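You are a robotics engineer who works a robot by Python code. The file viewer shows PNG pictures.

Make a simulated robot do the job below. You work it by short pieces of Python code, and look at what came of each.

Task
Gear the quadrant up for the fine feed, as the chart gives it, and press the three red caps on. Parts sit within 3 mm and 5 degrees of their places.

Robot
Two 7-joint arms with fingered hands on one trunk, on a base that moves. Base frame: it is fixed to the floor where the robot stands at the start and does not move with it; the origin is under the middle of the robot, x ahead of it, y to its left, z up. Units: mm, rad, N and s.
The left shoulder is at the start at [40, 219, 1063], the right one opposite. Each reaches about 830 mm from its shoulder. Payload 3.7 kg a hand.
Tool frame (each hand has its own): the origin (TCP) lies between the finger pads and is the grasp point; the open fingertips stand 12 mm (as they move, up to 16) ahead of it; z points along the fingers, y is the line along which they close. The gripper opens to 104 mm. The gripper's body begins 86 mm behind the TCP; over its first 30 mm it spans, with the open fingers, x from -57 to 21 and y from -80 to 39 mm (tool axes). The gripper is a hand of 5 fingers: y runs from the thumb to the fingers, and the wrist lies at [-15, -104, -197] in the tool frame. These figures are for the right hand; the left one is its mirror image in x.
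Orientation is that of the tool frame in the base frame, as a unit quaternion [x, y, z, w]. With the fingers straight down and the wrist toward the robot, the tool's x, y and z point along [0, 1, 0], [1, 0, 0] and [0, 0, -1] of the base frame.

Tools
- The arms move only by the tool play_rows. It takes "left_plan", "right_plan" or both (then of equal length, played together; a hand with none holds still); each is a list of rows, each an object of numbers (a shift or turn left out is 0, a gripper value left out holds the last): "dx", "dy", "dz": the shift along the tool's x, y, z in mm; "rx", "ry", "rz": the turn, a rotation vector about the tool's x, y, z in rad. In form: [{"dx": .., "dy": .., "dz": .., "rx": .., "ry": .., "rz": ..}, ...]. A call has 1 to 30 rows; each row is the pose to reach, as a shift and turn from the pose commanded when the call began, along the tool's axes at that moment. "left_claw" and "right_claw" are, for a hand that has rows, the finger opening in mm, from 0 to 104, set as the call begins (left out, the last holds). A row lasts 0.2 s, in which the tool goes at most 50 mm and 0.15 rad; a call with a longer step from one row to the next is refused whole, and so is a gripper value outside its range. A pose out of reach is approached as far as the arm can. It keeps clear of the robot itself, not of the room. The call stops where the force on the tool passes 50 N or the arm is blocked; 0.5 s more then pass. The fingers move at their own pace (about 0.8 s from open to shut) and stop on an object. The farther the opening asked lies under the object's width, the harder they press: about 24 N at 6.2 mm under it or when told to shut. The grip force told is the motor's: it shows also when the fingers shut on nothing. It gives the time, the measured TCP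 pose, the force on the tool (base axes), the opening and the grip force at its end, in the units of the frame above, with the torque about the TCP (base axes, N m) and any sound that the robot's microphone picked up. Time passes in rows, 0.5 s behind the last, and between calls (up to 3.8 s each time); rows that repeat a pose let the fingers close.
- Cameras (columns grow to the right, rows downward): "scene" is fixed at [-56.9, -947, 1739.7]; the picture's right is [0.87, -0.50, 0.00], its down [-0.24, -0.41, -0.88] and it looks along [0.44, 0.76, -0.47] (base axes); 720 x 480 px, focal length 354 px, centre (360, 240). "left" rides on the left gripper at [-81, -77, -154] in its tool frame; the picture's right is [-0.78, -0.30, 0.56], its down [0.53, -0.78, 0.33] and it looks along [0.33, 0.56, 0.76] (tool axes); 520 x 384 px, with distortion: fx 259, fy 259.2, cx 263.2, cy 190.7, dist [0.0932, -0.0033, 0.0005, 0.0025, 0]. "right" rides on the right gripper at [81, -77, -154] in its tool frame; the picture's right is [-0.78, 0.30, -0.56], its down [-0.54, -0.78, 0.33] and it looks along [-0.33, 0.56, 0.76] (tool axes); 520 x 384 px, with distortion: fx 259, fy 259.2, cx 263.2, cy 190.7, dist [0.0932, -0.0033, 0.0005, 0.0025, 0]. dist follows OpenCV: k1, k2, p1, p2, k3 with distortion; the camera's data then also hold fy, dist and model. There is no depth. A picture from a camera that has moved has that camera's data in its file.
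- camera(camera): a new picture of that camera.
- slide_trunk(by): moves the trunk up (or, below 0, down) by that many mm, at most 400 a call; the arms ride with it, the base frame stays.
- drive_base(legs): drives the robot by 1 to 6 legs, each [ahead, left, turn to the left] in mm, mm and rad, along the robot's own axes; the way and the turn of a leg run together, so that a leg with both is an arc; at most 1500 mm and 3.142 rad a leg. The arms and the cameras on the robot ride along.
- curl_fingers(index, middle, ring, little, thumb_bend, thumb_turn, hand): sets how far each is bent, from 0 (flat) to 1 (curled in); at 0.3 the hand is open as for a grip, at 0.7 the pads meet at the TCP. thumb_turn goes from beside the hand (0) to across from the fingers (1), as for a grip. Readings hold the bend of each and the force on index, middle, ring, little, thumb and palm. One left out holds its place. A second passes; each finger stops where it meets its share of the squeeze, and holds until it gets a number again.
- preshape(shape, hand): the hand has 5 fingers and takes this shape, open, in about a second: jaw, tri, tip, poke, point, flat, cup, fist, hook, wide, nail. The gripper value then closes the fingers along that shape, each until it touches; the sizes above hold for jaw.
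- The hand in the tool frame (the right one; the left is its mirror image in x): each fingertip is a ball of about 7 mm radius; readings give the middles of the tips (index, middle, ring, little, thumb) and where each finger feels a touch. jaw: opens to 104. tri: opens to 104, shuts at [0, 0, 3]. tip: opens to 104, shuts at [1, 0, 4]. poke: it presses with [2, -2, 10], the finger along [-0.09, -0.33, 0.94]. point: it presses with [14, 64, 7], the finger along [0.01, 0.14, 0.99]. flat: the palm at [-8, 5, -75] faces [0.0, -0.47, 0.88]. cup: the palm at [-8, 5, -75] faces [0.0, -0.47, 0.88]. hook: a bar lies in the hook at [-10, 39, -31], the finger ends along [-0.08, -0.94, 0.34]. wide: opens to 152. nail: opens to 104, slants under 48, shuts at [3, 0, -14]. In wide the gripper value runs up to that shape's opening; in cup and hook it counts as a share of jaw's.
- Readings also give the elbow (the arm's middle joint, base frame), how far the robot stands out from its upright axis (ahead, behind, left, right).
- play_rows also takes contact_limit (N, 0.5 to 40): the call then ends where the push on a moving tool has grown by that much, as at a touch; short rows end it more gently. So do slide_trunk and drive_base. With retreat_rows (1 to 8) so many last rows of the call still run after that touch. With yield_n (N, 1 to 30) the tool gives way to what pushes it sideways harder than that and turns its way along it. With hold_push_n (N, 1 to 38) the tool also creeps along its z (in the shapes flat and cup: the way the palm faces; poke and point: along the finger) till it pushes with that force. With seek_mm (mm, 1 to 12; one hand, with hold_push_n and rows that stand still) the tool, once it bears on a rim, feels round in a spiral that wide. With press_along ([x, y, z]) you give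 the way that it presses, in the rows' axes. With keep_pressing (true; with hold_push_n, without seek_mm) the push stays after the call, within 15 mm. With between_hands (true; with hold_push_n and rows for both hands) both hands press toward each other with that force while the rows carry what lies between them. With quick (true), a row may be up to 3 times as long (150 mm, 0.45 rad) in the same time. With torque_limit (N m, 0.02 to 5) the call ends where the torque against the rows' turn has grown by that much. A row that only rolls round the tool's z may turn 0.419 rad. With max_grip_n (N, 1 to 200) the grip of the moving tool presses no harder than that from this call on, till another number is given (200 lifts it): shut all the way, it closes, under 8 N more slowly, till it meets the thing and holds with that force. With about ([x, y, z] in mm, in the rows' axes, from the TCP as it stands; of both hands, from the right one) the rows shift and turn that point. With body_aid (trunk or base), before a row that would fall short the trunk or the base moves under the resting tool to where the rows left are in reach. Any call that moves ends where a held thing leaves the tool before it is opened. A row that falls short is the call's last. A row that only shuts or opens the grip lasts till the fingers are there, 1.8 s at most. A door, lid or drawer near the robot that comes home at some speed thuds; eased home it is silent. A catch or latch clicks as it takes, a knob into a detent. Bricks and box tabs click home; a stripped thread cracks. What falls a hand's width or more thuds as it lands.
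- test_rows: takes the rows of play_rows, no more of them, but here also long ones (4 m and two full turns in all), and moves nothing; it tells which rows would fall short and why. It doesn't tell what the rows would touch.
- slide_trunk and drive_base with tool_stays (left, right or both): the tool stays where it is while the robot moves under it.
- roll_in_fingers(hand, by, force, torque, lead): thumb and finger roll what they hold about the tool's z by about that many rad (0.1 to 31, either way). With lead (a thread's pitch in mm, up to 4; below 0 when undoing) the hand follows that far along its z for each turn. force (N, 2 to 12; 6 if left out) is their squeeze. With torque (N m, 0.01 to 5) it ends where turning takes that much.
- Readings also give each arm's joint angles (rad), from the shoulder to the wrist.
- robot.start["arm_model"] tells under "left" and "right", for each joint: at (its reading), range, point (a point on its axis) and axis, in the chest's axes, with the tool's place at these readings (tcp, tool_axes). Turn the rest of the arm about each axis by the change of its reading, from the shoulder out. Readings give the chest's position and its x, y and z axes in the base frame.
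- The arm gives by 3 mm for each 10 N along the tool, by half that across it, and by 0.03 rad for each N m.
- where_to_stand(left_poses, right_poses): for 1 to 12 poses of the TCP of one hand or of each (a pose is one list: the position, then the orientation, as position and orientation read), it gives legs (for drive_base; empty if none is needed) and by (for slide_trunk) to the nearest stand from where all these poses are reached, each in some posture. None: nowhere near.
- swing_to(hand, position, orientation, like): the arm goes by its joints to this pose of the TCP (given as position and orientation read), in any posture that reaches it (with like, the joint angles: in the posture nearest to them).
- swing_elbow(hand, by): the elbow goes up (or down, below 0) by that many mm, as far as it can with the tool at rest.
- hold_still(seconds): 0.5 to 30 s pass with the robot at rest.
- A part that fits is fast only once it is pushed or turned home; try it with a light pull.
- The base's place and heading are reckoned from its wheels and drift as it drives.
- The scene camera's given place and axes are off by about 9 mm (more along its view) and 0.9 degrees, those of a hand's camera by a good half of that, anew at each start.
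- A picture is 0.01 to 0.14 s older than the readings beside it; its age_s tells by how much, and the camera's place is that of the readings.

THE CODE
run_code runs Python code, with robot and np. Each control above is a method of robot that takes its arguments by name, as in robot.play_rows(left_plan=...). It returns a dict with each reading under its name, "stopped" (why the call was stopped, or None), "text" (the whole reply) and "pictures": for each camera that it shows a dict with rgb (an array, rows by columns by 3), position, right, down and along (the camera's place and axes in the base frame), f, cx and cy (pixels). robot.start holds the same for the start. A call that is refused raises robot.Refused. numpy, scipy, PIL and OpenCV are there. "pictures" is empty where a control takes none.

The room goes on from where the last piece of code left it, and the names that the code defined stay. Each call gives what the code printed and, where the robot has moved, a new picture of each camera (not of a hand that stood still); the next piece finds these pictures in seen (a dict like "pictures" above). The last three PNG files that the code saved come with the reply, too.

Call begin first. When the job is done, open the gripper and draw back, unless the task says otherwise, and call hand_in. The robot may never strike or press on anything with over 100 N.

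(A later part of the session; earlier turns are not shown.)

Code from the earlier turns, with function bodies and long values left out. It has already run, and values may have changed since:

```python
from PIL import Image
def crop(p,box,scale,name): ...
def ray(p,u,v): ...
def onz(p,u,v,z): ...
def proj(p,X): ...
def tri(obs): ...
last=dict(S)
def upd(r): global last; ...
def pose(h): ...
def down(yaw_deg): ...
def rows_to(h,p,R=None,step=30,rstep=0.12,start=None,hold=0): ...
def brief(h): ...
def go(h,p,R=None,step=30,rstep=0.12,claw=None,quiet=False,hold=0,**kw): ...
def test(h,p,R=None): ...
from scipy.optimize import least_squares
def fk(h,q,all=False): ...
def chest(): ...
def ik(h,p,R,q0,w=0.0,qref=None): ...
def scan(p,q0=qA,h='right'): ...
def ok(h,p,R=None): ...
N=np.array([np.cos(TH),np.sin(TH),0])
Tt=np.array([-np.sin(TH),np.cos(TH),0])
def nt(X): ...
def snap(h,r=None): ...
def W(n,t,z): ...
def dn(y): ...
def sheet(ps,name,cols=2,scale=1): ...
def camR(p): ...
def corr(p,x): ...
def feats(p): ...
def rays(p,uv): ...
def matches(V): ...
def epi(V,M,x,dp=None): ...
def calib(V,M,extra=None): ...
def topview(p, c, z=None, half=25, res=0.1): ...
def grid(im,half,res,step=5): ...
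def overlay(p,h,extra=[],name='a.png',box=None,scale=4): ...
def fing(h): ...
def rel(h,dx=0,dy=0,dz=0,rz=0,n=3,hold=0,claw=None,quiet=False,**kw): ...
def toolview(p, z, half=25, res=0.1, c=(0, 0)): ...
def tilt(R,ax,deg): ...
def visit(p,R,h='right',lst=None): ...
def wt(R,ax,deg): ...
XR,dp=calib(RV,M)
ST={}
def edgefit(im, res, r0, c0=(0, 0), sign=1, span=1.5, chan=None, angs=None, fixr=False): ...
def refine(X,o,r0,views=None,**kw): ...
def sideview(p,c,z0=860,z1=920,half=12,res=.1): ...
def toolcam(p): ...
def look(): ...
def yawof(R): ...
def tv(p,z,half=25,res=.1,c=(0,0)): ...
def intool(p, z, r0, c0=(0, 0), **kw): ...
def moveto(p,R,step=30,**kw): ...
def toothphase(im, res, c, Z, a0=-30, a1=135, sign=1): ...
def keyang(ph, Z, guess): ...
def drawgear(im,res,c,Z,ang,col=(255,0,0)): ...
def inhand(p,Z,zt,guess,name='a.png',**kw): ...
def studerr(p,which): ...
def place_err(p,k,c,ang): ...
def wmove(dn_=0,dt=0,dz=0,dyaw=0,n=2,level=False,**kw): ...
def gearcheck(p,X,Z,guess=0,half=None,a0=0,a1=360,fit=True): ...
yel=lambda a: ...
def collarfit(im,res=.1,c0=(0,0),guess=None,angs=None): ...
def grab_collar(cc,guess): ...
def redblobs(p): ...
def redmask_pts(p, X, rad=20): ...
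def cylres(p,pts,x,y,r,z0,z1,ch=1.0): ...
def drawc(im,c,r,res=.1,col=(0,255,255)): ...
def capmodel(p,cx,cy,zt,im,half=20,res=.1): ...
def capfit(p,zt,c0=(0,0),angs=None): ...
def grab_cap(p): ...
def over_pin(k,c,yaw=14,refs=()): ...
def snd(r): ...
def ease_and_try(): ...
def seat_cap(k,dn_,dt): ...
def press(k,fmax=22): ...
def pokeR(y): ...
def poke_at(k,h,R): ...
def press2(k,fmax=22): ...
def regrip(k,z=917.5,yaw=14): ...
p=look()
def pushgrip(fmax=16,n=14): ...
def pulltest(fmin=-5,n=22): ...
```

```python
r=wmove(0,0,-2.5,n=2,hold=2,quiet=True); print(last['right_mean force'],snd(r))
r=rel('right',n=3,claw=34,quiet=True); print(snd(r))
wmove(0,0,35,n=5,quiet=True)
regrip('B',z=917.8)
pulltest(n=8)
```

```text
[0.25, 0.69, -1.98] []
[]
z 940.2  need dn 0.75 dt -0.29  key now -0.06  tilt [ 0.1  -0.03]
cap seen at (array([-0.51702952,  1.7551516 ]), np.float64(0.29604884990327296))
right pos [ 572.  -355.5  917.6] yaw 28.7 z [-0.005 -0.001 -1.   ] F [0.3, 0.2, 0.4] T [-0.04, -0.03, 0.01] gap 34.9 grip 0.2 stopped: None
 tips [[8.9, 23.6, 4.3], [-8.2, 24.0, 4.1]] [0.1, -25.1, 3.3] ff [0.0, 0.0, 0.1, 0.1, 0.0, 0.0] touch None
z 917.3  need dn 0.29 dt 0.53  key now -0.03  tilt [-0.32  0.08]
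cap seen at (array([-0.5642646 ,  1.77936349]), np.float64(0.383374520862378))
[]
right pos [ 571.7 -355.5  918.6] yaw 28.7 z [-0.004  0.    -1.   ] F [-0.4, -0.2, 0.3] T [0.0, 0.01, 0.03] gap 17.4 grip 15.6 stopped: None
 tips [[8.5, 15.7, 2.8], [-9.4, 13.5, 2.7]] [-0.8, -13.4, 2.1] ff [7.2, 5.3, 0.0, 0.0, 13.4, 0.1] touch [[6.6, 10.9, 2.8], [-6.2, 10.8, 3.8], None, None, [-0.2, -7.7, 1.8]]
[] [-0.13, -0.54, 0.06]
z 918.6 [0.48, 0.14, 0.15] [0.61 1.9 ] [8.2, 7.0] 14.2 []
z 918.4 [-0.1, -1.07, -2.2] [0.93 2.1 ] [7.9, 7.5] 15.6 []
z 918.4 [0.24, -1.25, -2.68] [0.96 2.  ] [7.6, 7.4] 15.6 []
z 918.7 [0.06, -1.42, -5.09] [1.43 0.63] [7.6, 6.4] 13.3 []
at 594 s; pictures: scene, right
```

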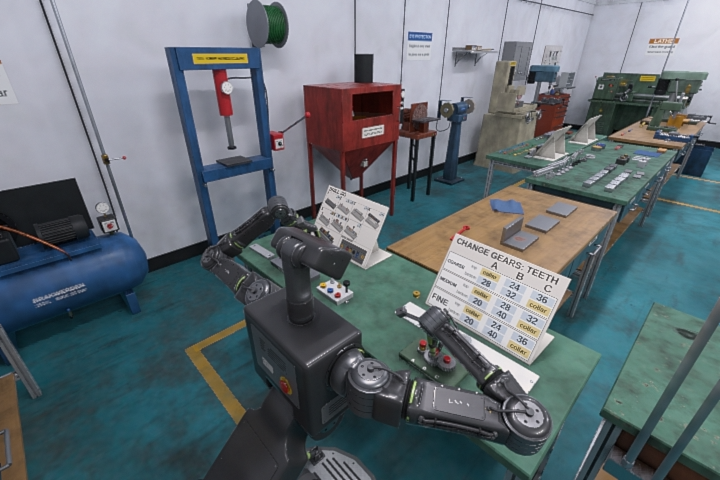

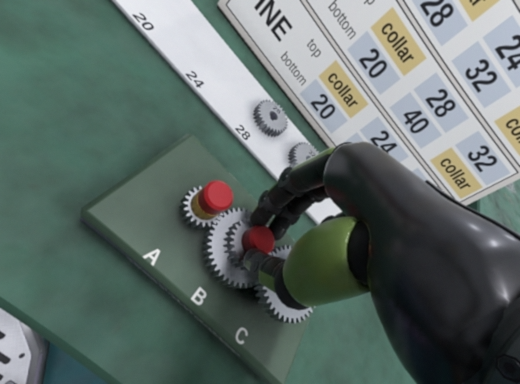

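```python
r=wmove(0,0,-2.8,n=2,hold=2,quiet=True); print(last['right_mean force'],snd(r))
r=rel('right',n=3,claw=34,quiet=True); print(snd(r))
wmove(0,0,40,n=5,quiet=True)
r=rel('right',n=5,claw=0)
p=look(); overlay(p,'right',[[*ST['B'][:2],917.5]],box=(180,160,340,310),scale=5)
```

```text
[0.76, 0.41, -0.19] []
[]
right pos [ 571.8 -355.   957.7] yaw 28.7 z [-0.005 -0.001 -1.   ] F [0.2, -0.3, 0.1] T [0.02, 0.01, -0.02] gap 0.0 grip 23.8 stopped: None
 tips [[7.8, 2.3, 2.6], [-7.5, 3.3, 2.5]] [1.4, 3.6, 0.6] ff [0.0, 0.1, 0.0, 0.0, 0.0, 0.1] touch None
at 602 s; pictures: scene, right, a.png
```

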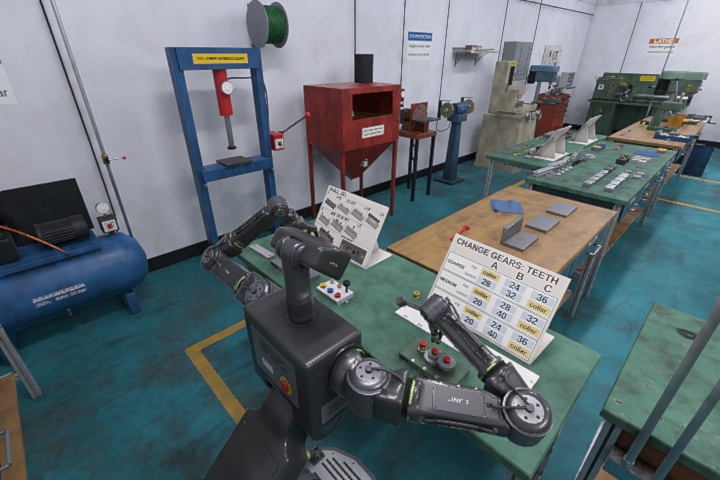

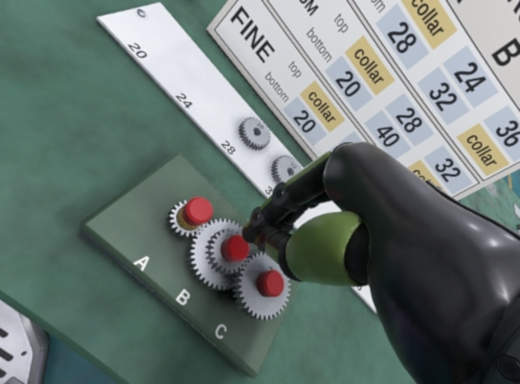

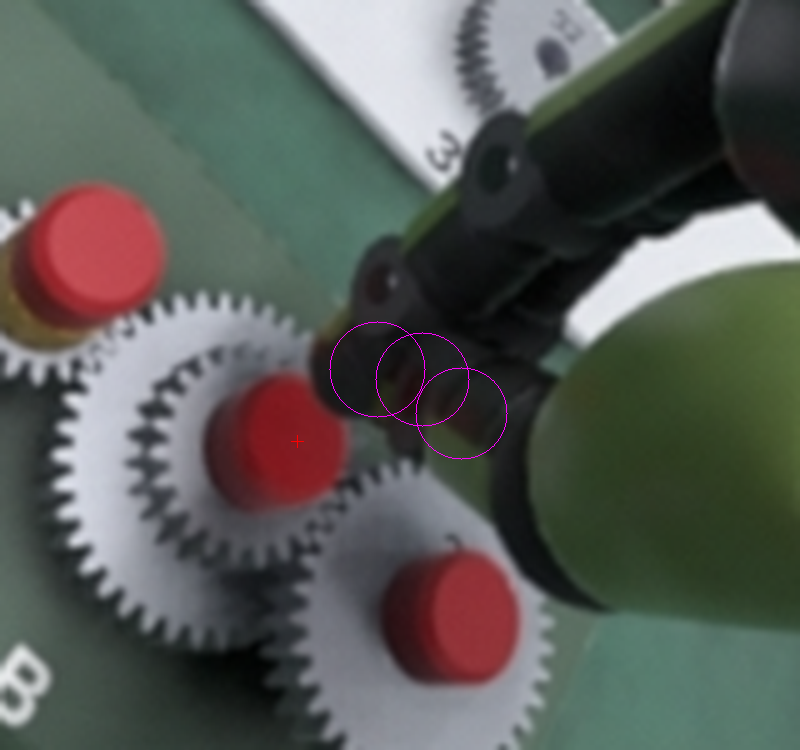

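```python
rel('right',n=4,claw=14,quiet=True); rel('right',n=4,claw=3)
def press3(k,fmax=23):
    tp=np.array(last['right_fingertips'])[[0,1,4]][:,:2]
    cc=least_squares(lambda z:np.hypot(*(tp-z[:2]).T)-z[2],[0,2,10]).x; print('tips circle',cc.round(1))
    R=dn(14); tgt=ST[k]-R.apply([cc[0],cc[1],0]); tgt[2]=945
    moveto(tgt,R,step=12,quiet=True)
    p=look(); d=place_err(p,k,cc[:2],-14)
    wmove(d[0]-0.4,d[1],934-p['tcp'][0][2],0,n=4,level=True,quiet=True)
    r=wmove(0,0,-12,0,n=16,contact_limit=2.5,quiet=True); print(snd(r),last['stopped'])
    for i in range(16):
        r=wmove(0,0,-1.2,n=2,hold=3,quiet=True); F=np.array(last['right_mean force']); s=snd(r); tips=last['right_fingertips']; ff=last['right_finger forces']
        p=look(); s+=snd(last)
        print('z %.1f'%p['tcp'][0][2],F,[tips[j] for j in(0,1,4)],[ff[j] for j in(0,1,4)],s)
        if F[2]>fmax or np.hypot(*F[:2])>8 or p['tcp'][0][2]<920: break
    r=wmove(0,0,30,0,n=12,quiet=True); print(snd(r))
press3('B')
```

```text
right pos [ 571.8 -355.   957.7] yaw 28.7 z [-0.005 -0.001 -1.   ] F [-0.1, 0.6, 0.9] T [0.0, 0.02, 0.01] gap 2.3 grip 0.1 stopped: None
 tips [[9.2, 7.9, 4.1], [-8.7, 8.6, 3.9]] [-0.4, -9.8, 3.1] ff [0.1, 0.0, 0.1, 0.0, 0.0, 0.0] touch None
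tips circle [-0.   1.4 11.3]
z 944.1  need dn 0.73 dt 1.27  key now -0.02  tilt [-0.05 -0.28]
[] stopped in row 8 (right hand): the force on the tool changed by as much as was asked; the commanded pose now lies on the row's line, as far along as the tool got
z 930.8 [ 0.37 -0.19  2.26] [[9.2, 7.9, 4.1], [-8.9, 7.6, 4.0], [-0.4, -9.8, 3.1]] [0.0, 2.4, 0.0] []
z 929.6 [0.35 0.29 4.62] [[9.2, 7.9, 4.1], [-7.8, 7.9, 3.0], [-0.4, -9.8, 3.1]] [0.0, 5.2, 0.3] []
z 930.3 [0.46 0.5  7.1 ] [[9.2, 7.9, 4.1], [-8.3, 7.3, 4.0], [-0.4, -9.8, 3.1]] [0.0, 6.7, 0.1] []
z 929.7 [-0.19  0.16  8.47] [[9.2, 7.9, 4.1], [-8.3, 7.3, 4.0], [0.2, -9.9, 2.8]] [0.0, 9.4, 0.2] []
z 929.4 [ 0.02 -0.6  11.29] [[9.2, 7.9, 4.1], [-7.8, 7.9, 3.0], [0.3, -9.5, 2.3]] [0.0, 10.7, 0.6] []
z 929.2 [ 3.500e-01 -1.000e-02  1.143e+01] [[7.9, 7.9, 4.0], [-9.8, 5.1, 1.7], [-0.9, -7.1, 1.7]] [5.7, 1.4, 6.2] []
z 929.5 [-0.49  0.27 12.89] [[8.5, 8.4, 2.9], [-9.8, 5.1, 1.7], [-0.9, -7.1, 1.7]] [5.9, 0.9, 7.5] []
z 929.4 [-1.29 -0.66 17.02] [[8.5, 8.4, 2.9], [-9.8, 5.1, 1.7], [-0.9, -7.1, 1.7]] [6.6, 1.2, 10.4] []
z 929.2 [-1.67 -0.9  19.06] [[8.5, 8.4, 2.9], [-9.8, 5.1, 1.7], [-0.9, -7.1, 1.7]] [6.9, 1.3, 11.7] []
z 929.1 [-1.4  -1.25 21.2 ] [[8.5, 8.4, 2.9], [-9.8, 5.1, 1.7], [-0.9, -7.1, 1.7]] [7.3, 1.6, 13.1] []
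z 929.1 [-1.62 -1.63 23.63] [[8.5, 8.4, 2.9], [-9.8, 5.1, 1.7], [-0.9, -7.1, 1.7]] [7.5, 1.6, 14.8] []
[]
at 626 s; pictures: scene, right
```

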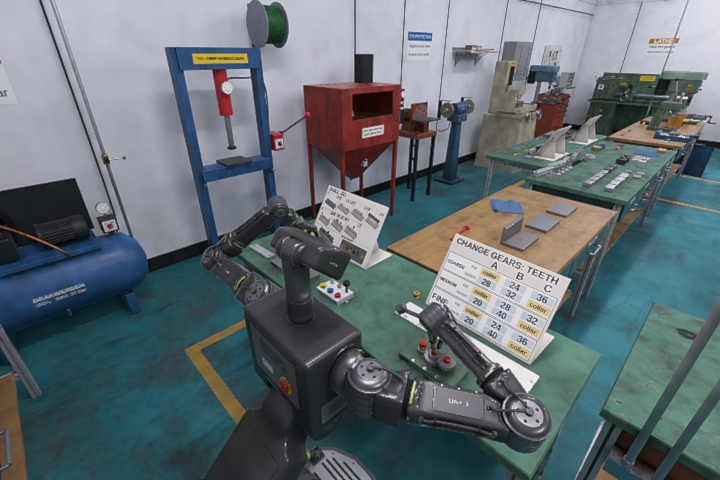

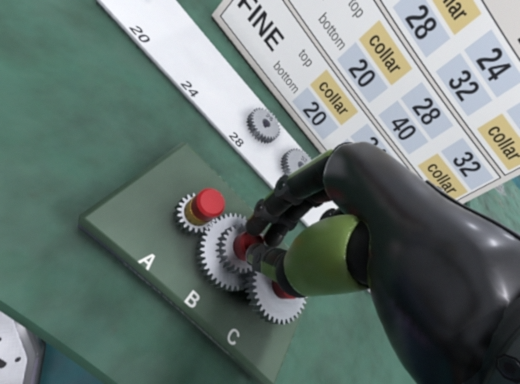

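```python
for k in 'CA':
    print('---',k)
    rel('right',n=4,claw=14,quiet=True); rel('right',n=4,claw=3,quiet=True)
    press3(k)
```

```text
--- C
tips circle [ 0.8  1.6 11.5]
z 943.8  need dn -0.20 dt -0.53  key now 0.05  tilt [ 0.02 -0.18]
[] stopped in row 9 (right hand): the force on the tool changed by as much as was asked; the commanded pose now lies on the row's line, as far along as the tool got
z 930.6 [ 0.22 -0.01  2.62] [[8.9, 9.7, 4.1], [-9.3, 7.7, 4.2], [-0.1, -9.9, 2.3]] [0.1, 2.7, 0.0] []
z 929.7 [ 1.36 -0.29  4.64] [[8.9, 9.7, 4.1], [-9.3, 7.7, 4.2], [-0.1, -9.9, 2.3]] [0.1, 5.7, 0.1] []
z 930.0 [1.25 0.22 7.68] [[8.9, 9.7, 4.1], [-8.5, 8.6, 4.7], [-0.1, -9.9, 2.3]] [0.0, 7.0, 0.1] []
z 930.1 [ 1.3  -0.43 10.42] [[7.7, 7.1, 4.0], [-8.8, 7.4, 3.4], [-0.1, -9.9, 2.3]] [0.1, 11.6, 0.1] []
z 930.0 [ 0.87 -0.75 12.27] [[9.1, 9.5, 4.4], [-8.8, 8.0, 3.1], [-0.1, -9.9, 2.3]] [0.4, 11.8, 0.1] []
z 929.3 [ 1.03 -1.22 14.76] [[9.1, 9.5, 4.4], [-8.8, 8.0, 3.1], [-0.1, -9.9, 2.3]] [1.2, 13.4, 0.2] []
z 929.7 [-0.39 -0.81 16.69] [[9.4, 8.4, 4.0], [-8.8, 8.0, 4.2], [-0.1, -9.9, 2.3]] [0.1, 16.6, 0.0] []
z 929.6 [ 0.36 -1.82 18.18] [[9.4, 8.4, 4.0], [-8.8, 8.0, 4.2], [-0.1, -9.9, 2.3]] [0.1, 18.5, 0.0] []
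z 930.3 [-0.22 -2.29 20.06] [[9.1, 8.9, 3.3], [-8.7, 7.7, 2.2], [-0.1, -9.9, 2.3]] [1.5, 18.3, 0.5] []
z 931.0 [-0.03 -1.94 23.16] [[9.3, 8.1, 3.7], [-9.4, 7.7, 4.6], [-0.1, -9.9, 2.3]] [0.1, 23.0, 0.1] []
[]
--- A
tips circle [-0.6  2.3 11.4]
z 944.5  need dn 0.50 dt 0.02  key now 0.04  tilt [ 0.04 -0.24]
[] stopped in row 6 (right hand): the force on the tool changed by as much as was asked; the commanded pose now lies on the row's line, as far along as the tool got
z 931.4 [-0.15  0.93  2.57] [[9.0, 8.5, 4.0], [-8.9, 7.3, 4.0], [0.2, -9.0, 3.4]] [0.1, 2.7, 0.0] []
z 931.0 [0.94 0.04 5.59] [[9.0, 8.5, 4.0], [-8.4, 8.0, 2.2], [0.2, -9.0, 3.4]] [0.1, 5.3, 0.1] []
z 931.3 [ 0.41 -0.57  6.49] [[9.0, 8.5, 4.0], [-8.6, 7.9, 3.6], [0.2, -9.0, 3.4]] [0.1, 7.0, 0.0] []
z 931.1 [ 0.98 -0.87  9.58] [[9.0, 8.5, 4.0], [-8.0, 8.6, 3.6], [0.2, -9.0, 3.4]] [0.0, 10.0, 0.0] []
z 931.0 [ 0.11 -1.01 11.42] [[9.0, 8.5, 4.0], [-8.7, 8.7, 3.5], [0.2, -9.0, 3.4]] [0.0, 11.5, 0.0] []
z 930.5 [ 0.25 -1.19 12.44] [[9.0, 8.5, 4.0], [-9.1, 8.5, 3.1], [0.2, -9.0, 3.4]] [0.0, 12.8, 0.2] []
z 931.1 [ 0.09 -0.65 16.35] [[9.0, 8.5, 4.0], [-9.7, 8.0, 4.4], [0.2, -9.0, 3.4]] [0.0, 16.5, 0.0] []
z 930.9 [-0.5  -2.01 17.83] [[9.0, 8.5, 4.0], [-9.7, 8.0, 4.4], [0.2, -9.0, 3.4]] [0.0, 17.3, 0.2] []
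z 930.8 [-0.63 -2.19 19.49] [[9.0, 8.5, 4.0], [-8.3, 8.5, 3.5], [0.2, -9.0, 3.4]] [0.0, 19.3, 0.5] []
z 931.1 [-0.94 -1.23 22.07] [[9.0, 8.5, 4.0], [-9.2, 7.9, 3.9], [0.2, -9.0, 3.4]] [0.1, 22.5, 0.2] []
z 931.2 [-1.57 -1.91 24.44] [[9.0, 8.5, 4.0], [-9.0, 8.2, 3.2], [0.6, -9.7, 3.5]] [0.0, 24.0, 0.5] []
[]
at 672 s; pictures: scene, right
```

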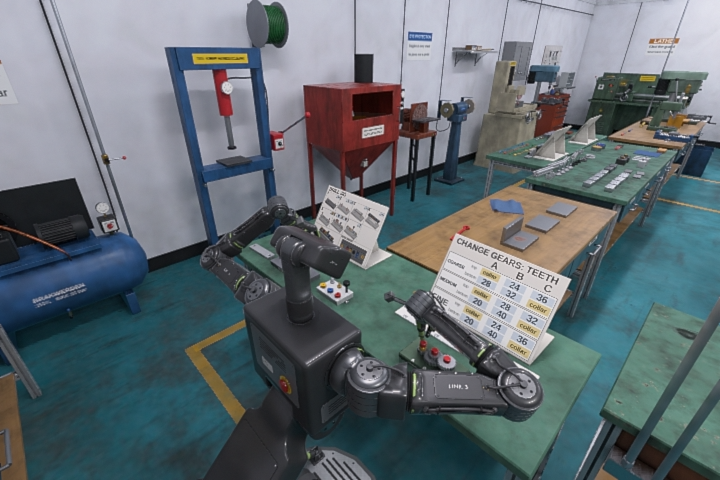

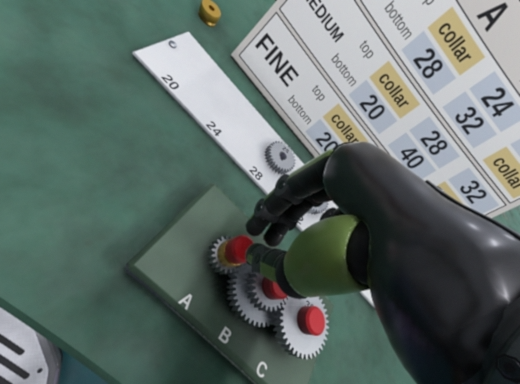

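```python
wmove(0,0,15,n=2,quiet=True)
V=[]
V.append(visit(W(510,-560,975),dn(20)))
V.append(visit(W(545,-540,970),wt(dn(30),Tt,-28)))
V.append(visit(W(560,-545,965),wt(dn(40),Tt,-42)))
V=[corr(q,XR) for q in V if q]
Image.fromarray(topview(V[0],[*ST['B'][:2],902.5],half=80,res=.13)).save('a.png')
sheet([sideview(V[-1],np.array([*ST[k][:2],0]),865,930,half=22) for k in 'ABC'],'b.png',3)
crop(V[-1],(0,120,260,384),4,'c.png')
```

```text
right pos [ 633.  -414.3  975.4] yaw 34.7 z [ 0.004 -0.002 -1.   ] F [-0.3, 0.8, 0.7] T [0.01, -0.01, -0.03] gap 3.2 grip 0.2 stopped: None
    [1.492, 1.23, -1.136, 2.19, 1.395, -1.344, 0.604] [ 241.2 -828.2 1079.6]
right pos [ 664.2 -385.8  969.4] yaw 47.7 z [ 0.451  0.116 -0.885] F [-0.2, -0.1, -0.4] T [-0.02, -0.01, 0.01] gap 3.2 grip 0.0 stopped: None
    [1.319, 1.34, -1.204, 2.367, 0.841, -0.881, 0.639] [ 207.4 -839.2 1069.9]
right pos [ 680.  -385.6  964.2] yaw 63.1 z [ 0.649  0.165 -0.743] F [0.3, 0.4, 0.5] T [-0.02, -0.01, 0.02] gap 3.2 grip 0.1 stopped: None
    [1.176, 1.414, -1.234, 2.367, 0.473, -0.585, 0.627] [ 183.9 -846.5 1063.3]
at 677 s; pictures: scene, right, a.png, b.png, c.png
```

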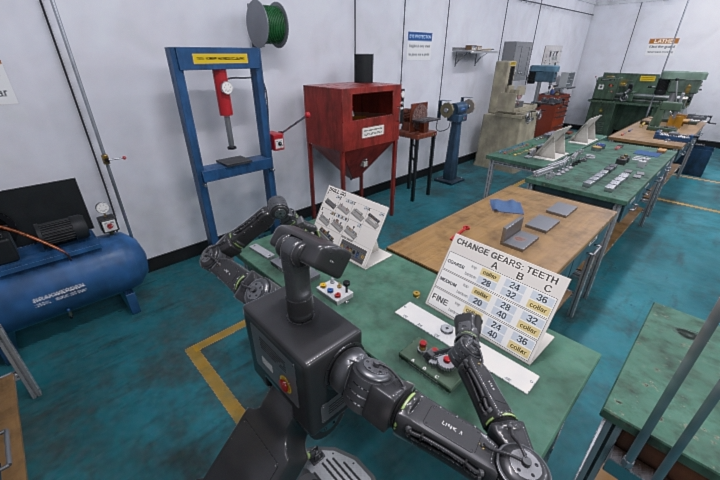

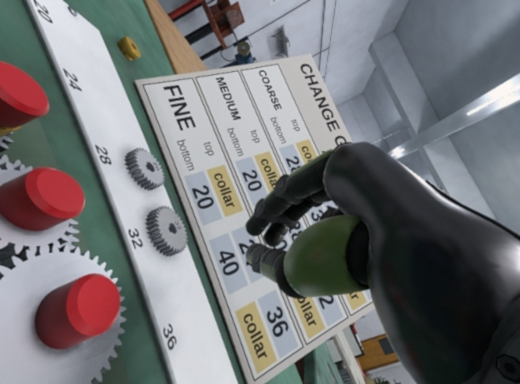

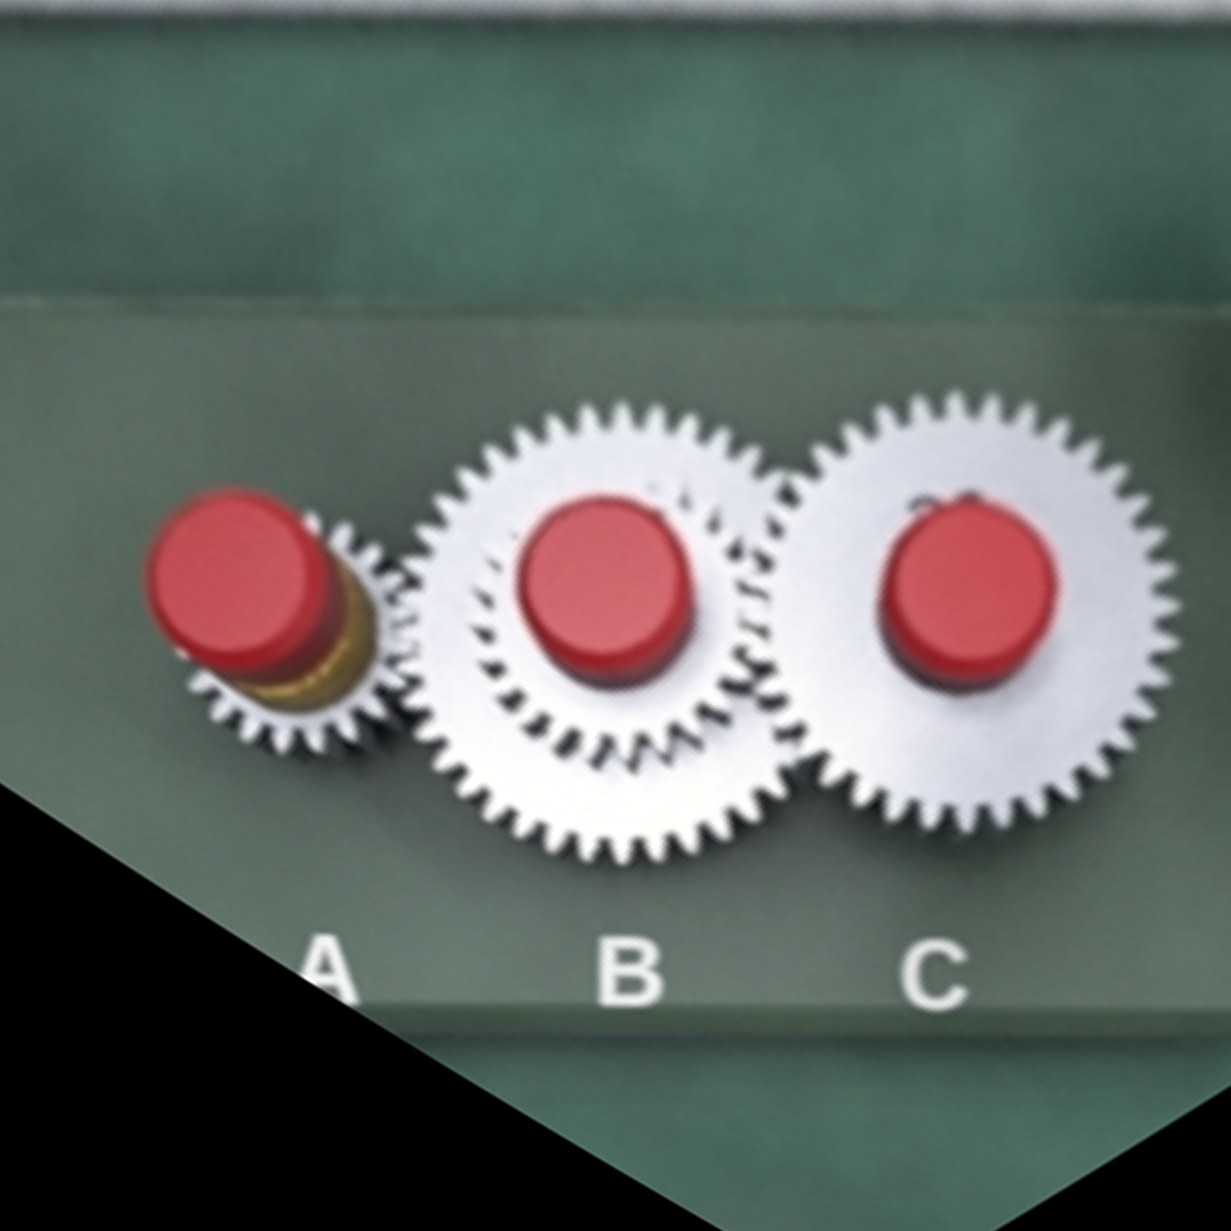

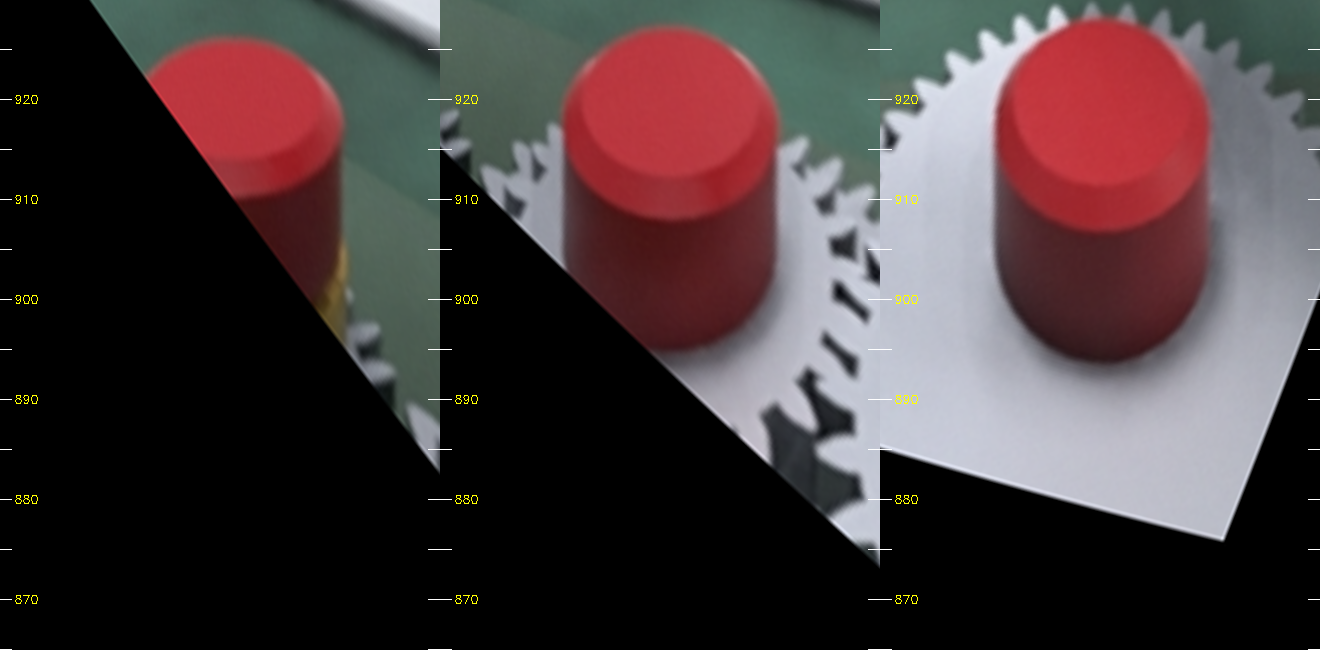

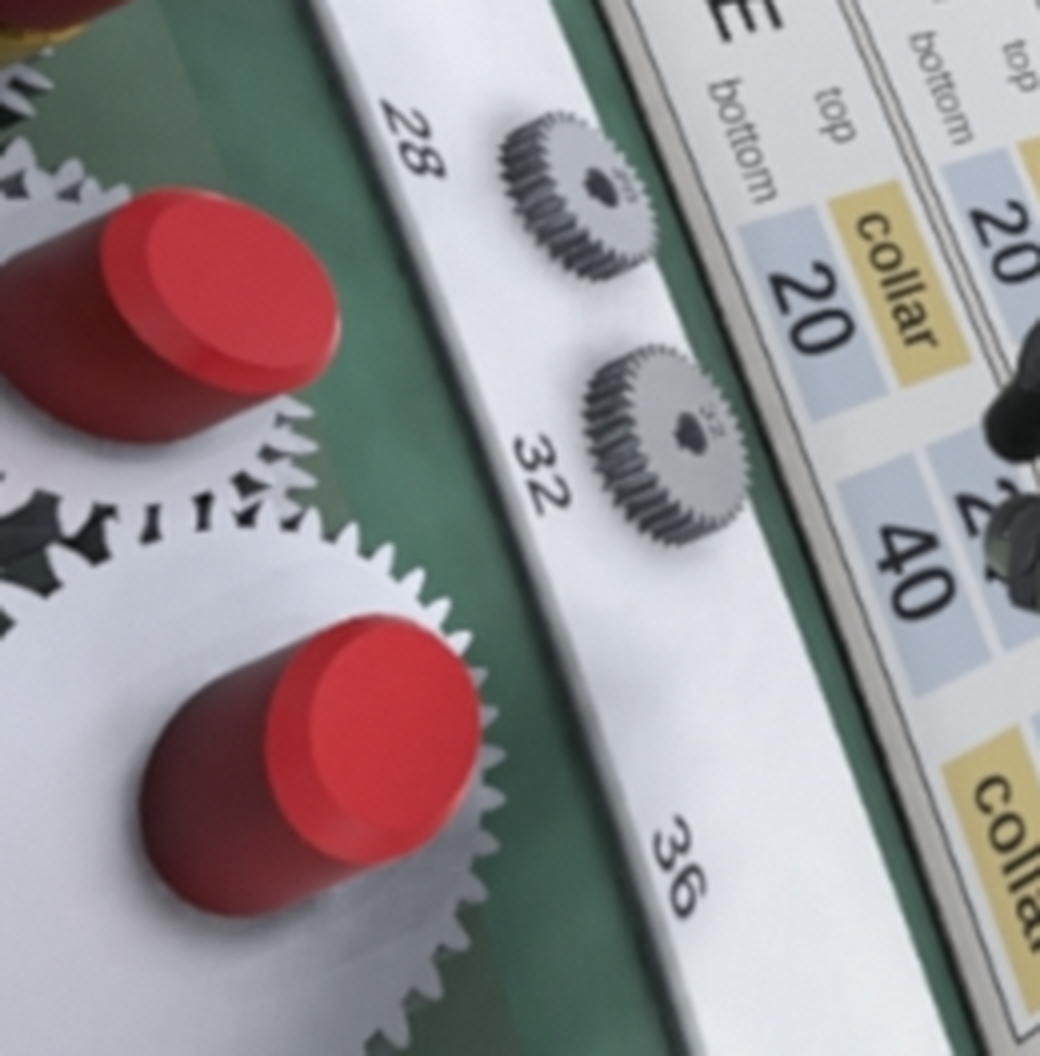

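```python
visit(W(520,-550,985),dn(25))
def gearangles(p,name='a.png',guess=None):
    out={}; ims=[]
    spec={20:('A',890.5,(150,300)),40:('B',890.5,(60,300)),24:('B',902.5,(170,330)),36:('C',902.5,(-130,130))}
    for Z,(k,z,(a0,a1)) in spec.items():
        im=topview(p,[*ST[k][:2],z],half=35)
        # search centre for best amplitude
        best=max(((toothphase(im,.1,(x,y),Z,a0,a1),x,y) for x in np.arange(-1.2,1.21,.4) for y in np.arange(-1.2,1.21,.4)),key=lambda t:t[0][1])
        ph,amp=toothphase(im,.1,CEN,Z,a0,a1); a=keyang(ph,Z,(guess or {}).get(Z,0)); out[Z]=a
        print(Z,'ang %.2f amp %.1f'%(a,amp),'best',round(keyang(best[0][0],Z,a),2),round(best[0][1],1),round(best[1],1),round(best[2],1))
        ims.append(drawgear(im,.1,CEN,Z,a))
    sheet(ims,name,2); return out
CEN=(0,0)
p=corr(visit(W(490,-565,950),dn(20)),XR)
gearangles(p,guess={36:6,40:-4,24:-8,20:8})
```

```text
right pos [ 642.2 -400.6  986.4] yaw 39.6 z [-0.005  0.004 -1.   ] F [0.5, 0.3, -0.3] T [-0.03, -0.01, 0.0] gap 3.2 grip 0.1 stopped: None
    [1.51, 1.18, -1.134, 2.124, 1.45, -1.333, 0.508] [ 257.4 -823.6 1083.8]
right pos [ 615.7 -424.4  949.2] yaw 34.6 z [ 0.004  0.003 -1.   ] F [0.4, -0.1, -0.6] T [0.0, -0.02, -0.01] gap 3.2 grip 0.0 stopped: None
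    [1.424, 1.314, -1.159, 2.283, 1.347, -1.265, 0.628] [ 215.1 -839.9 1078.3]
20 ang 12.51 amp 24.7 best 8.45 28.4 1.2 -0.4
40 ang -4.41 amp 30.7 best -4.58 35.9 0.4 0.0
24 ang -9.26 amp 31.9 best -12.29 43.6 1.2 0.0
36 ang 6.89 amp 24.8 best 6.47 33.4 0.8 0.0
at 679 s; pictures: scene, right, a.png
```

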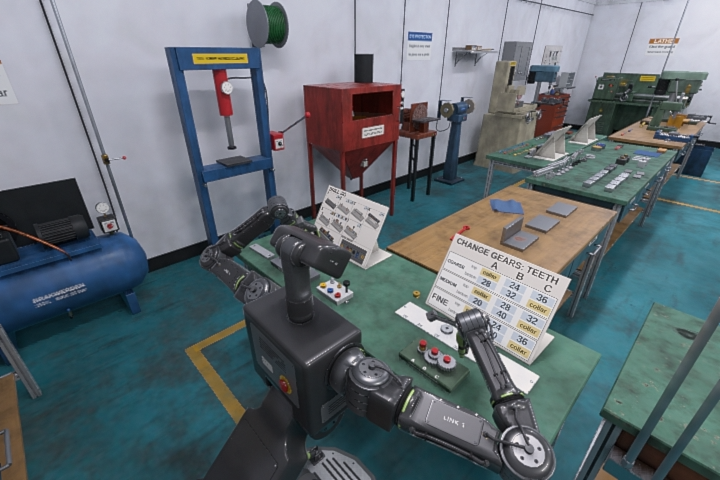

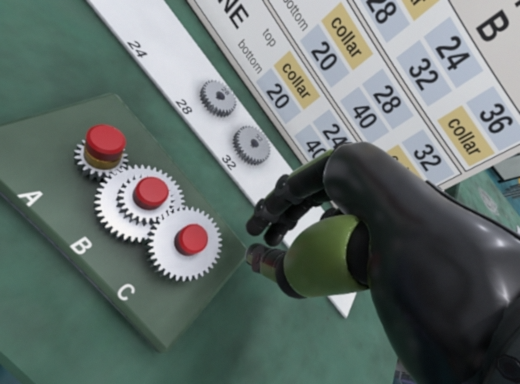

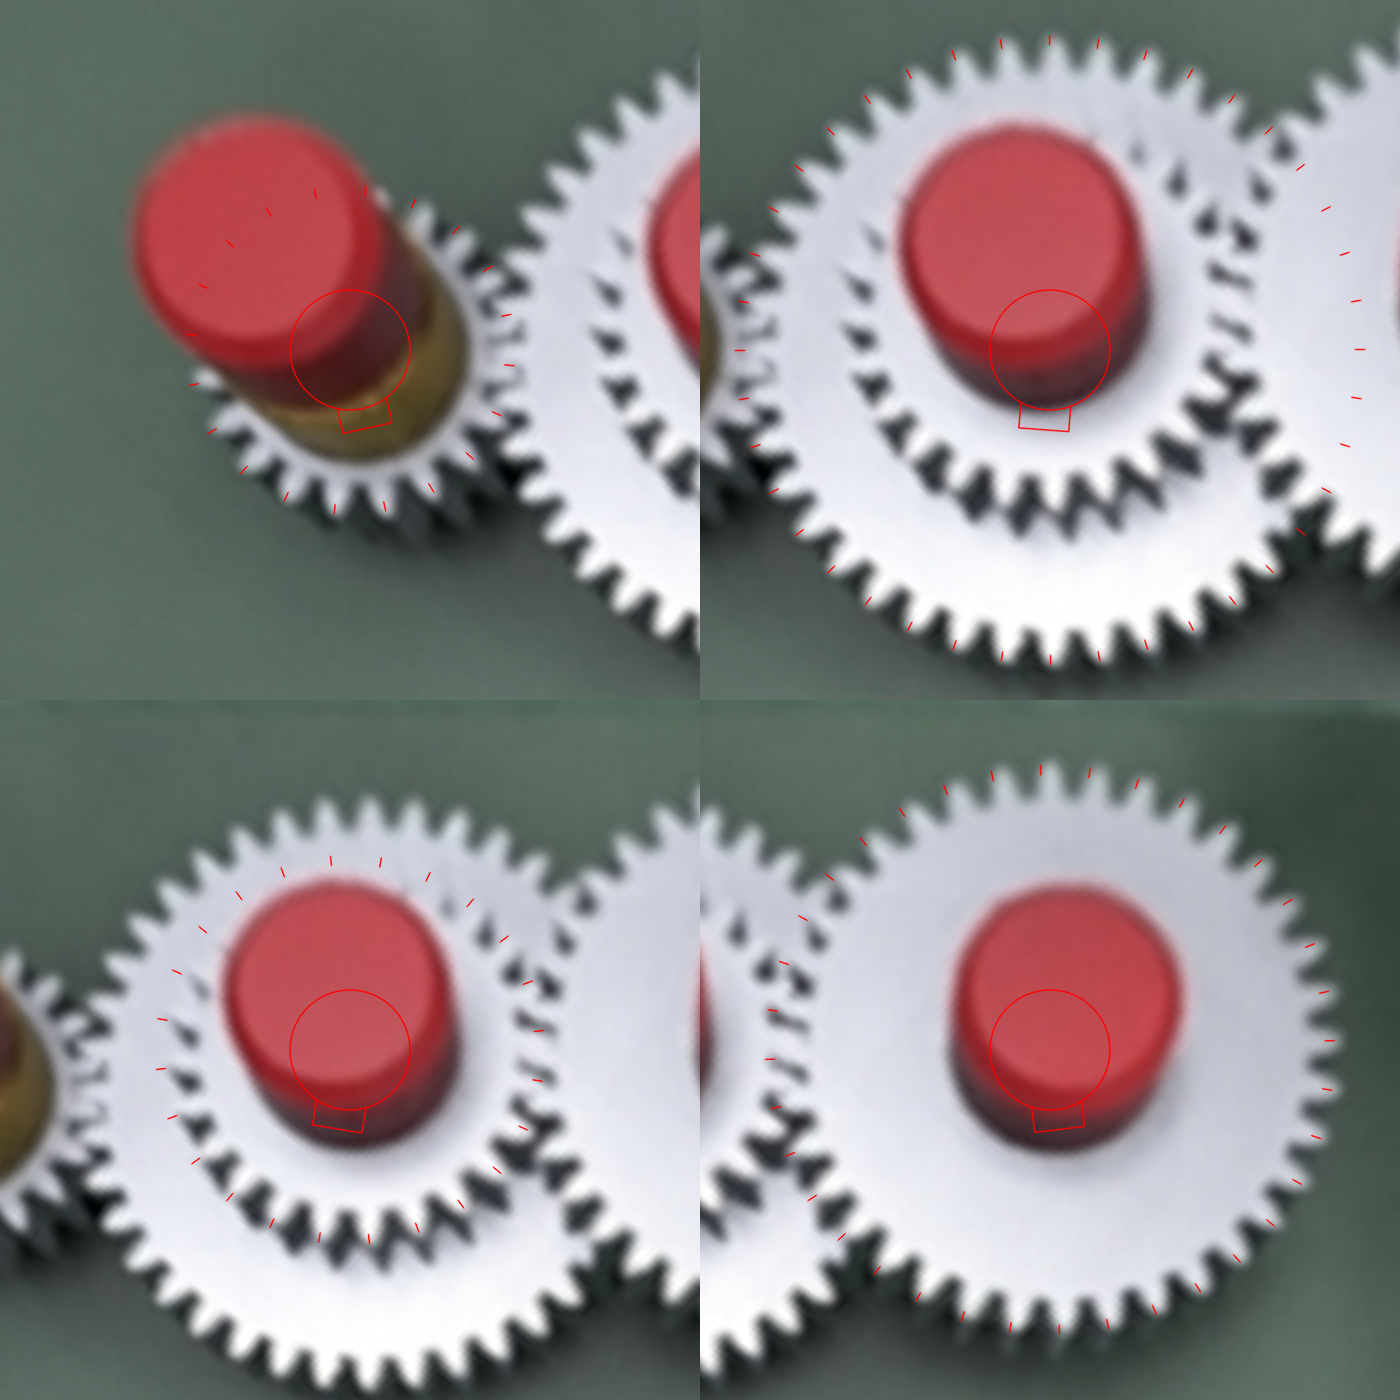

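```python
rel('right',n=4,claw=70,quiet=True)
def grip_gear(k,Z,yaw,z=905.8,open_=None,close=None):
    R=dn(yaw); c=np.array([-0.5,0.3]); tgt=ST[k]-R.apply([*c,0]); tgt[2]=945
    moveto(tgt,R,step=15,quiet=True)
    p=look(); d=place_err(p,k,c,-yaw)
    wmove(d[0]-0.4,d[1],z+8-p['tcp'][0][2],0,n=8,level=True,quiet=True,contact_limit=3); assert not last['stopped']
    p=look(); d=place_err(p,k,c,-yaw)
    wmove(d[0]-0.4,d[1],z-p['tcp'][0][2],0,n=6,contact_limit=2.5)
    for g in close: rel('right',n=4,claw=g)
grip_gear('C',36,15,close=(57,49))
def inplace(p,Z,k,z,a0,a1,guess):
    im=topview(p,[*ST[k][:2],z],half=35)
    best=max(((toothphase(im,.1,(x,y),Z,a0,a1),x,y) for x in np.arange(-1.2,1.21,.3) for y in np.arange(-1.2,1.21,.3)),key=lambda t:t[0][1])
    a=keyang(best[0][0],Z,guess); return a,drawgear(im,.1,best[1:],Z,a),best[1:]
p=look(); a,im,cc=inplace(p,36,'C',902.5,40,250,6); print(a,cc); a2,im2,cc=inplace(p,40,'B',890.5,60,300,-4); print(a2,cc)
sheet([im,im2],'a.png')
```

```text
z 944.8  need dn -1.17 dt 0.40  key now 0.33  tilt [ 0.25 -0.14]
z 914.5  need dn 1.56 dt -1.72  key now 0.30  tilt [-0.21  0.26]
right pos [ 583.4 -398.4  905.7] yaw 30.0 z [-0.005  0.003 -1.   ] F [-0.1, -0.2, 0.5] T [0.01, 0.02, -0.02] gap 70.4 grip 0.1 stopped: None
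 tips [[8.7, 41.6, 3.9], [-8.9, 42.7, 3.2]] [-0.2, -42.9, 3.7] ff [0.0, 0.1, 0.0, 0.1, 0.1, 0.0] touch None
right pos [ 583.4 -398.5  905.8] yaw 30.0 z [-0.005  0.003 -1.   ] F [-0.3, -0.6, -0.5] T [-0.01, 0.02, -0.01] gap 56.8 grip 0.0 stopped: None
 tips [[9.3, 35.6, 4.3], [-8.5, 36.4, 3.5]] [-0.4, -37.7, 3.0] ff [0.0, 0.1, 0.1, 0.0, 0.1, 0.1] touch None
right pos [ 583.5 -398.4  905.9] yaw 30.0 z [-0.005  0.003 -1.   ] F [1.2, 0.7, -0.9] T [0.02, 0.02, 0.01] gap 50.7 grip 7.1 stopped: None
 tips [[8.7, 33.2, 3.9], [-9.0, 33.1, 4.5]] [-0.6, -34.2, 2.6] ff [3.2, 3.0, 0.0, 0.0, 6.2, 0.1] touch [[8.6, 27.7, 4.1], [-7.3, 27.8, 4.8], None, None, [0.7, -28.0, 2.7]]
5.988948284717253 (np.float64(-0.5999999999999999), np.float64(2.220446049250313e-16))
-4.532422408640059 (np.float64(-0.8999999999999999), np.float64(-0.2999999999999998))
at 689 s; pictures: scene, right, a.png
```

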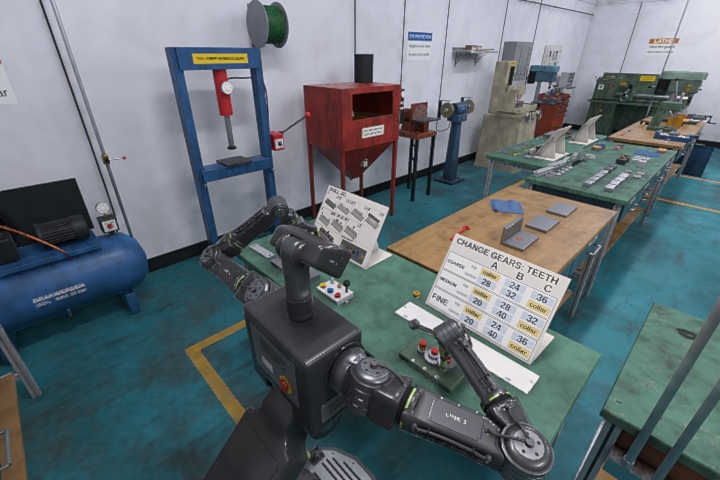

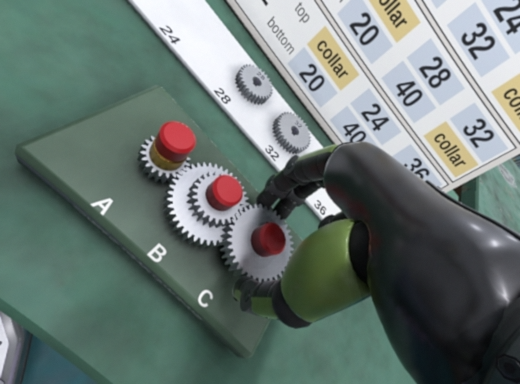

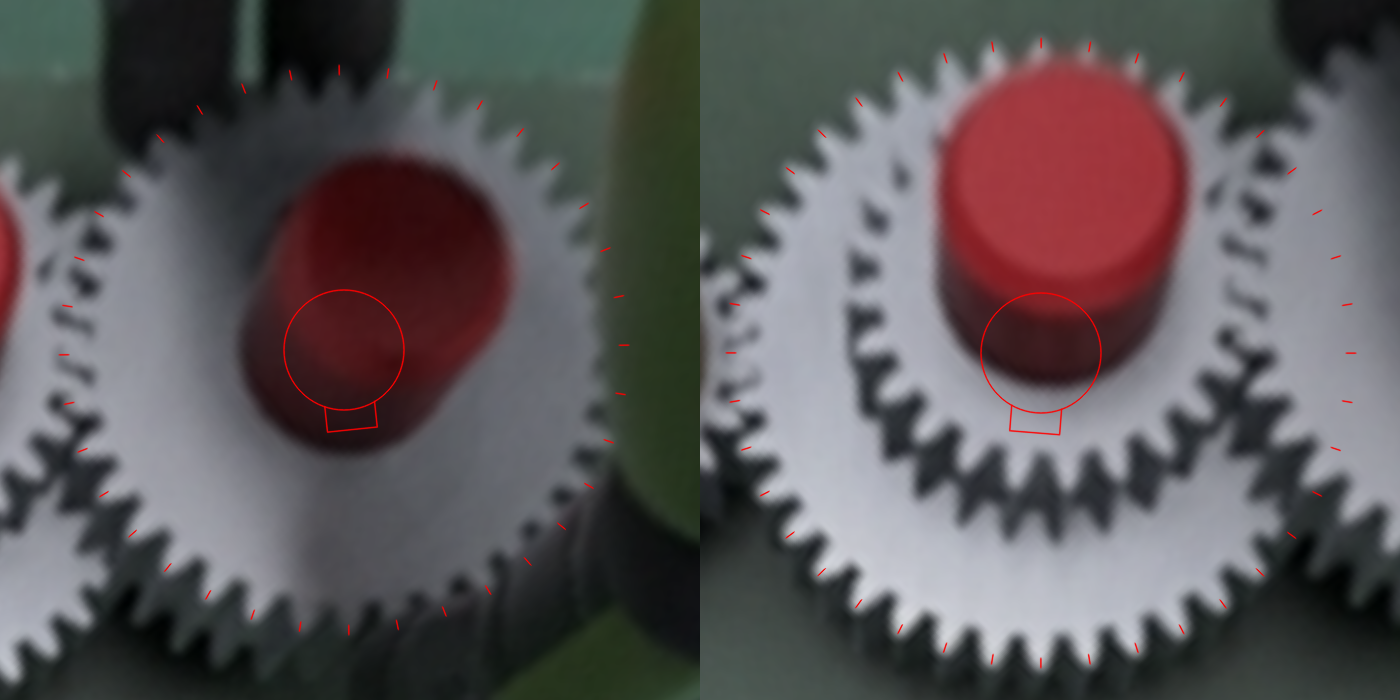

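```python
ANG={36:6.0,24:-7.5,40:-4.5,20:8.5}
def track(p,name=None):
    # centre from the 40 gear (large arc), reused for the others
    a40,im40,cc=inplace(p,40,'B',890.5,60,300,ANG[40]); ANG[40]=a40; ims=[im40]
    for Z,k,z,a0,a1 in ((24,'B',902.5,180,350),(20,'A',890.5,170,350),(36,'C',902.5,40,250)):
        im=topview(p,[*ST[k][:2],z],half=35); ph,amp=toothphase(im,.1,cc,Z,a0,a1); ANG[Z]=keyang(ph,Z,ANG[Z]); ims.append(drawgear(im,.1,cc,Z,ANG[Z]))
    if name: sheet(ims,name,2)
    return {k:round(float(v),1) for k,v in ANG.items()}
print(track(p))
for i in range(3):
    r=wmove(0,0,0,-2.2,n=3,hold=2,quiet=True,torque_limit=0.08)
    p=look(); print('yaw %.1f'%yawof(p['tcp'][1]),track(p,'a.png'),r['right_wrist_torque'],r.get('right_mean force'),r['stopped'],snd(r))
    if r['stopped']: break
```

```text
{36: 5.6, 24: -10.3, 40: -4.5, 20: 10.5}
yaw 12.9 {36: 3.7, 24: -9.5, 40: -4.6, 20: 10.4} [0.0, -0.02, 0.0] [0.76, -0.76, 0.17] None []
yaw 10.6 {36: 1.7, 24: -5.8, 40: -4.6, 20: 10.8} [-0.01, 0.0, 0.03] [-0.76, -0.6, -0.11] None []
yaw 8.3 {36: -0.5, 24: -3.6, 40: -4.7, 20: 10.3} [-0.02, 0.0, 0.01] [0.5, 0.1, -0.32] None []
at 693 s; pictures: scene, right, a.png
```

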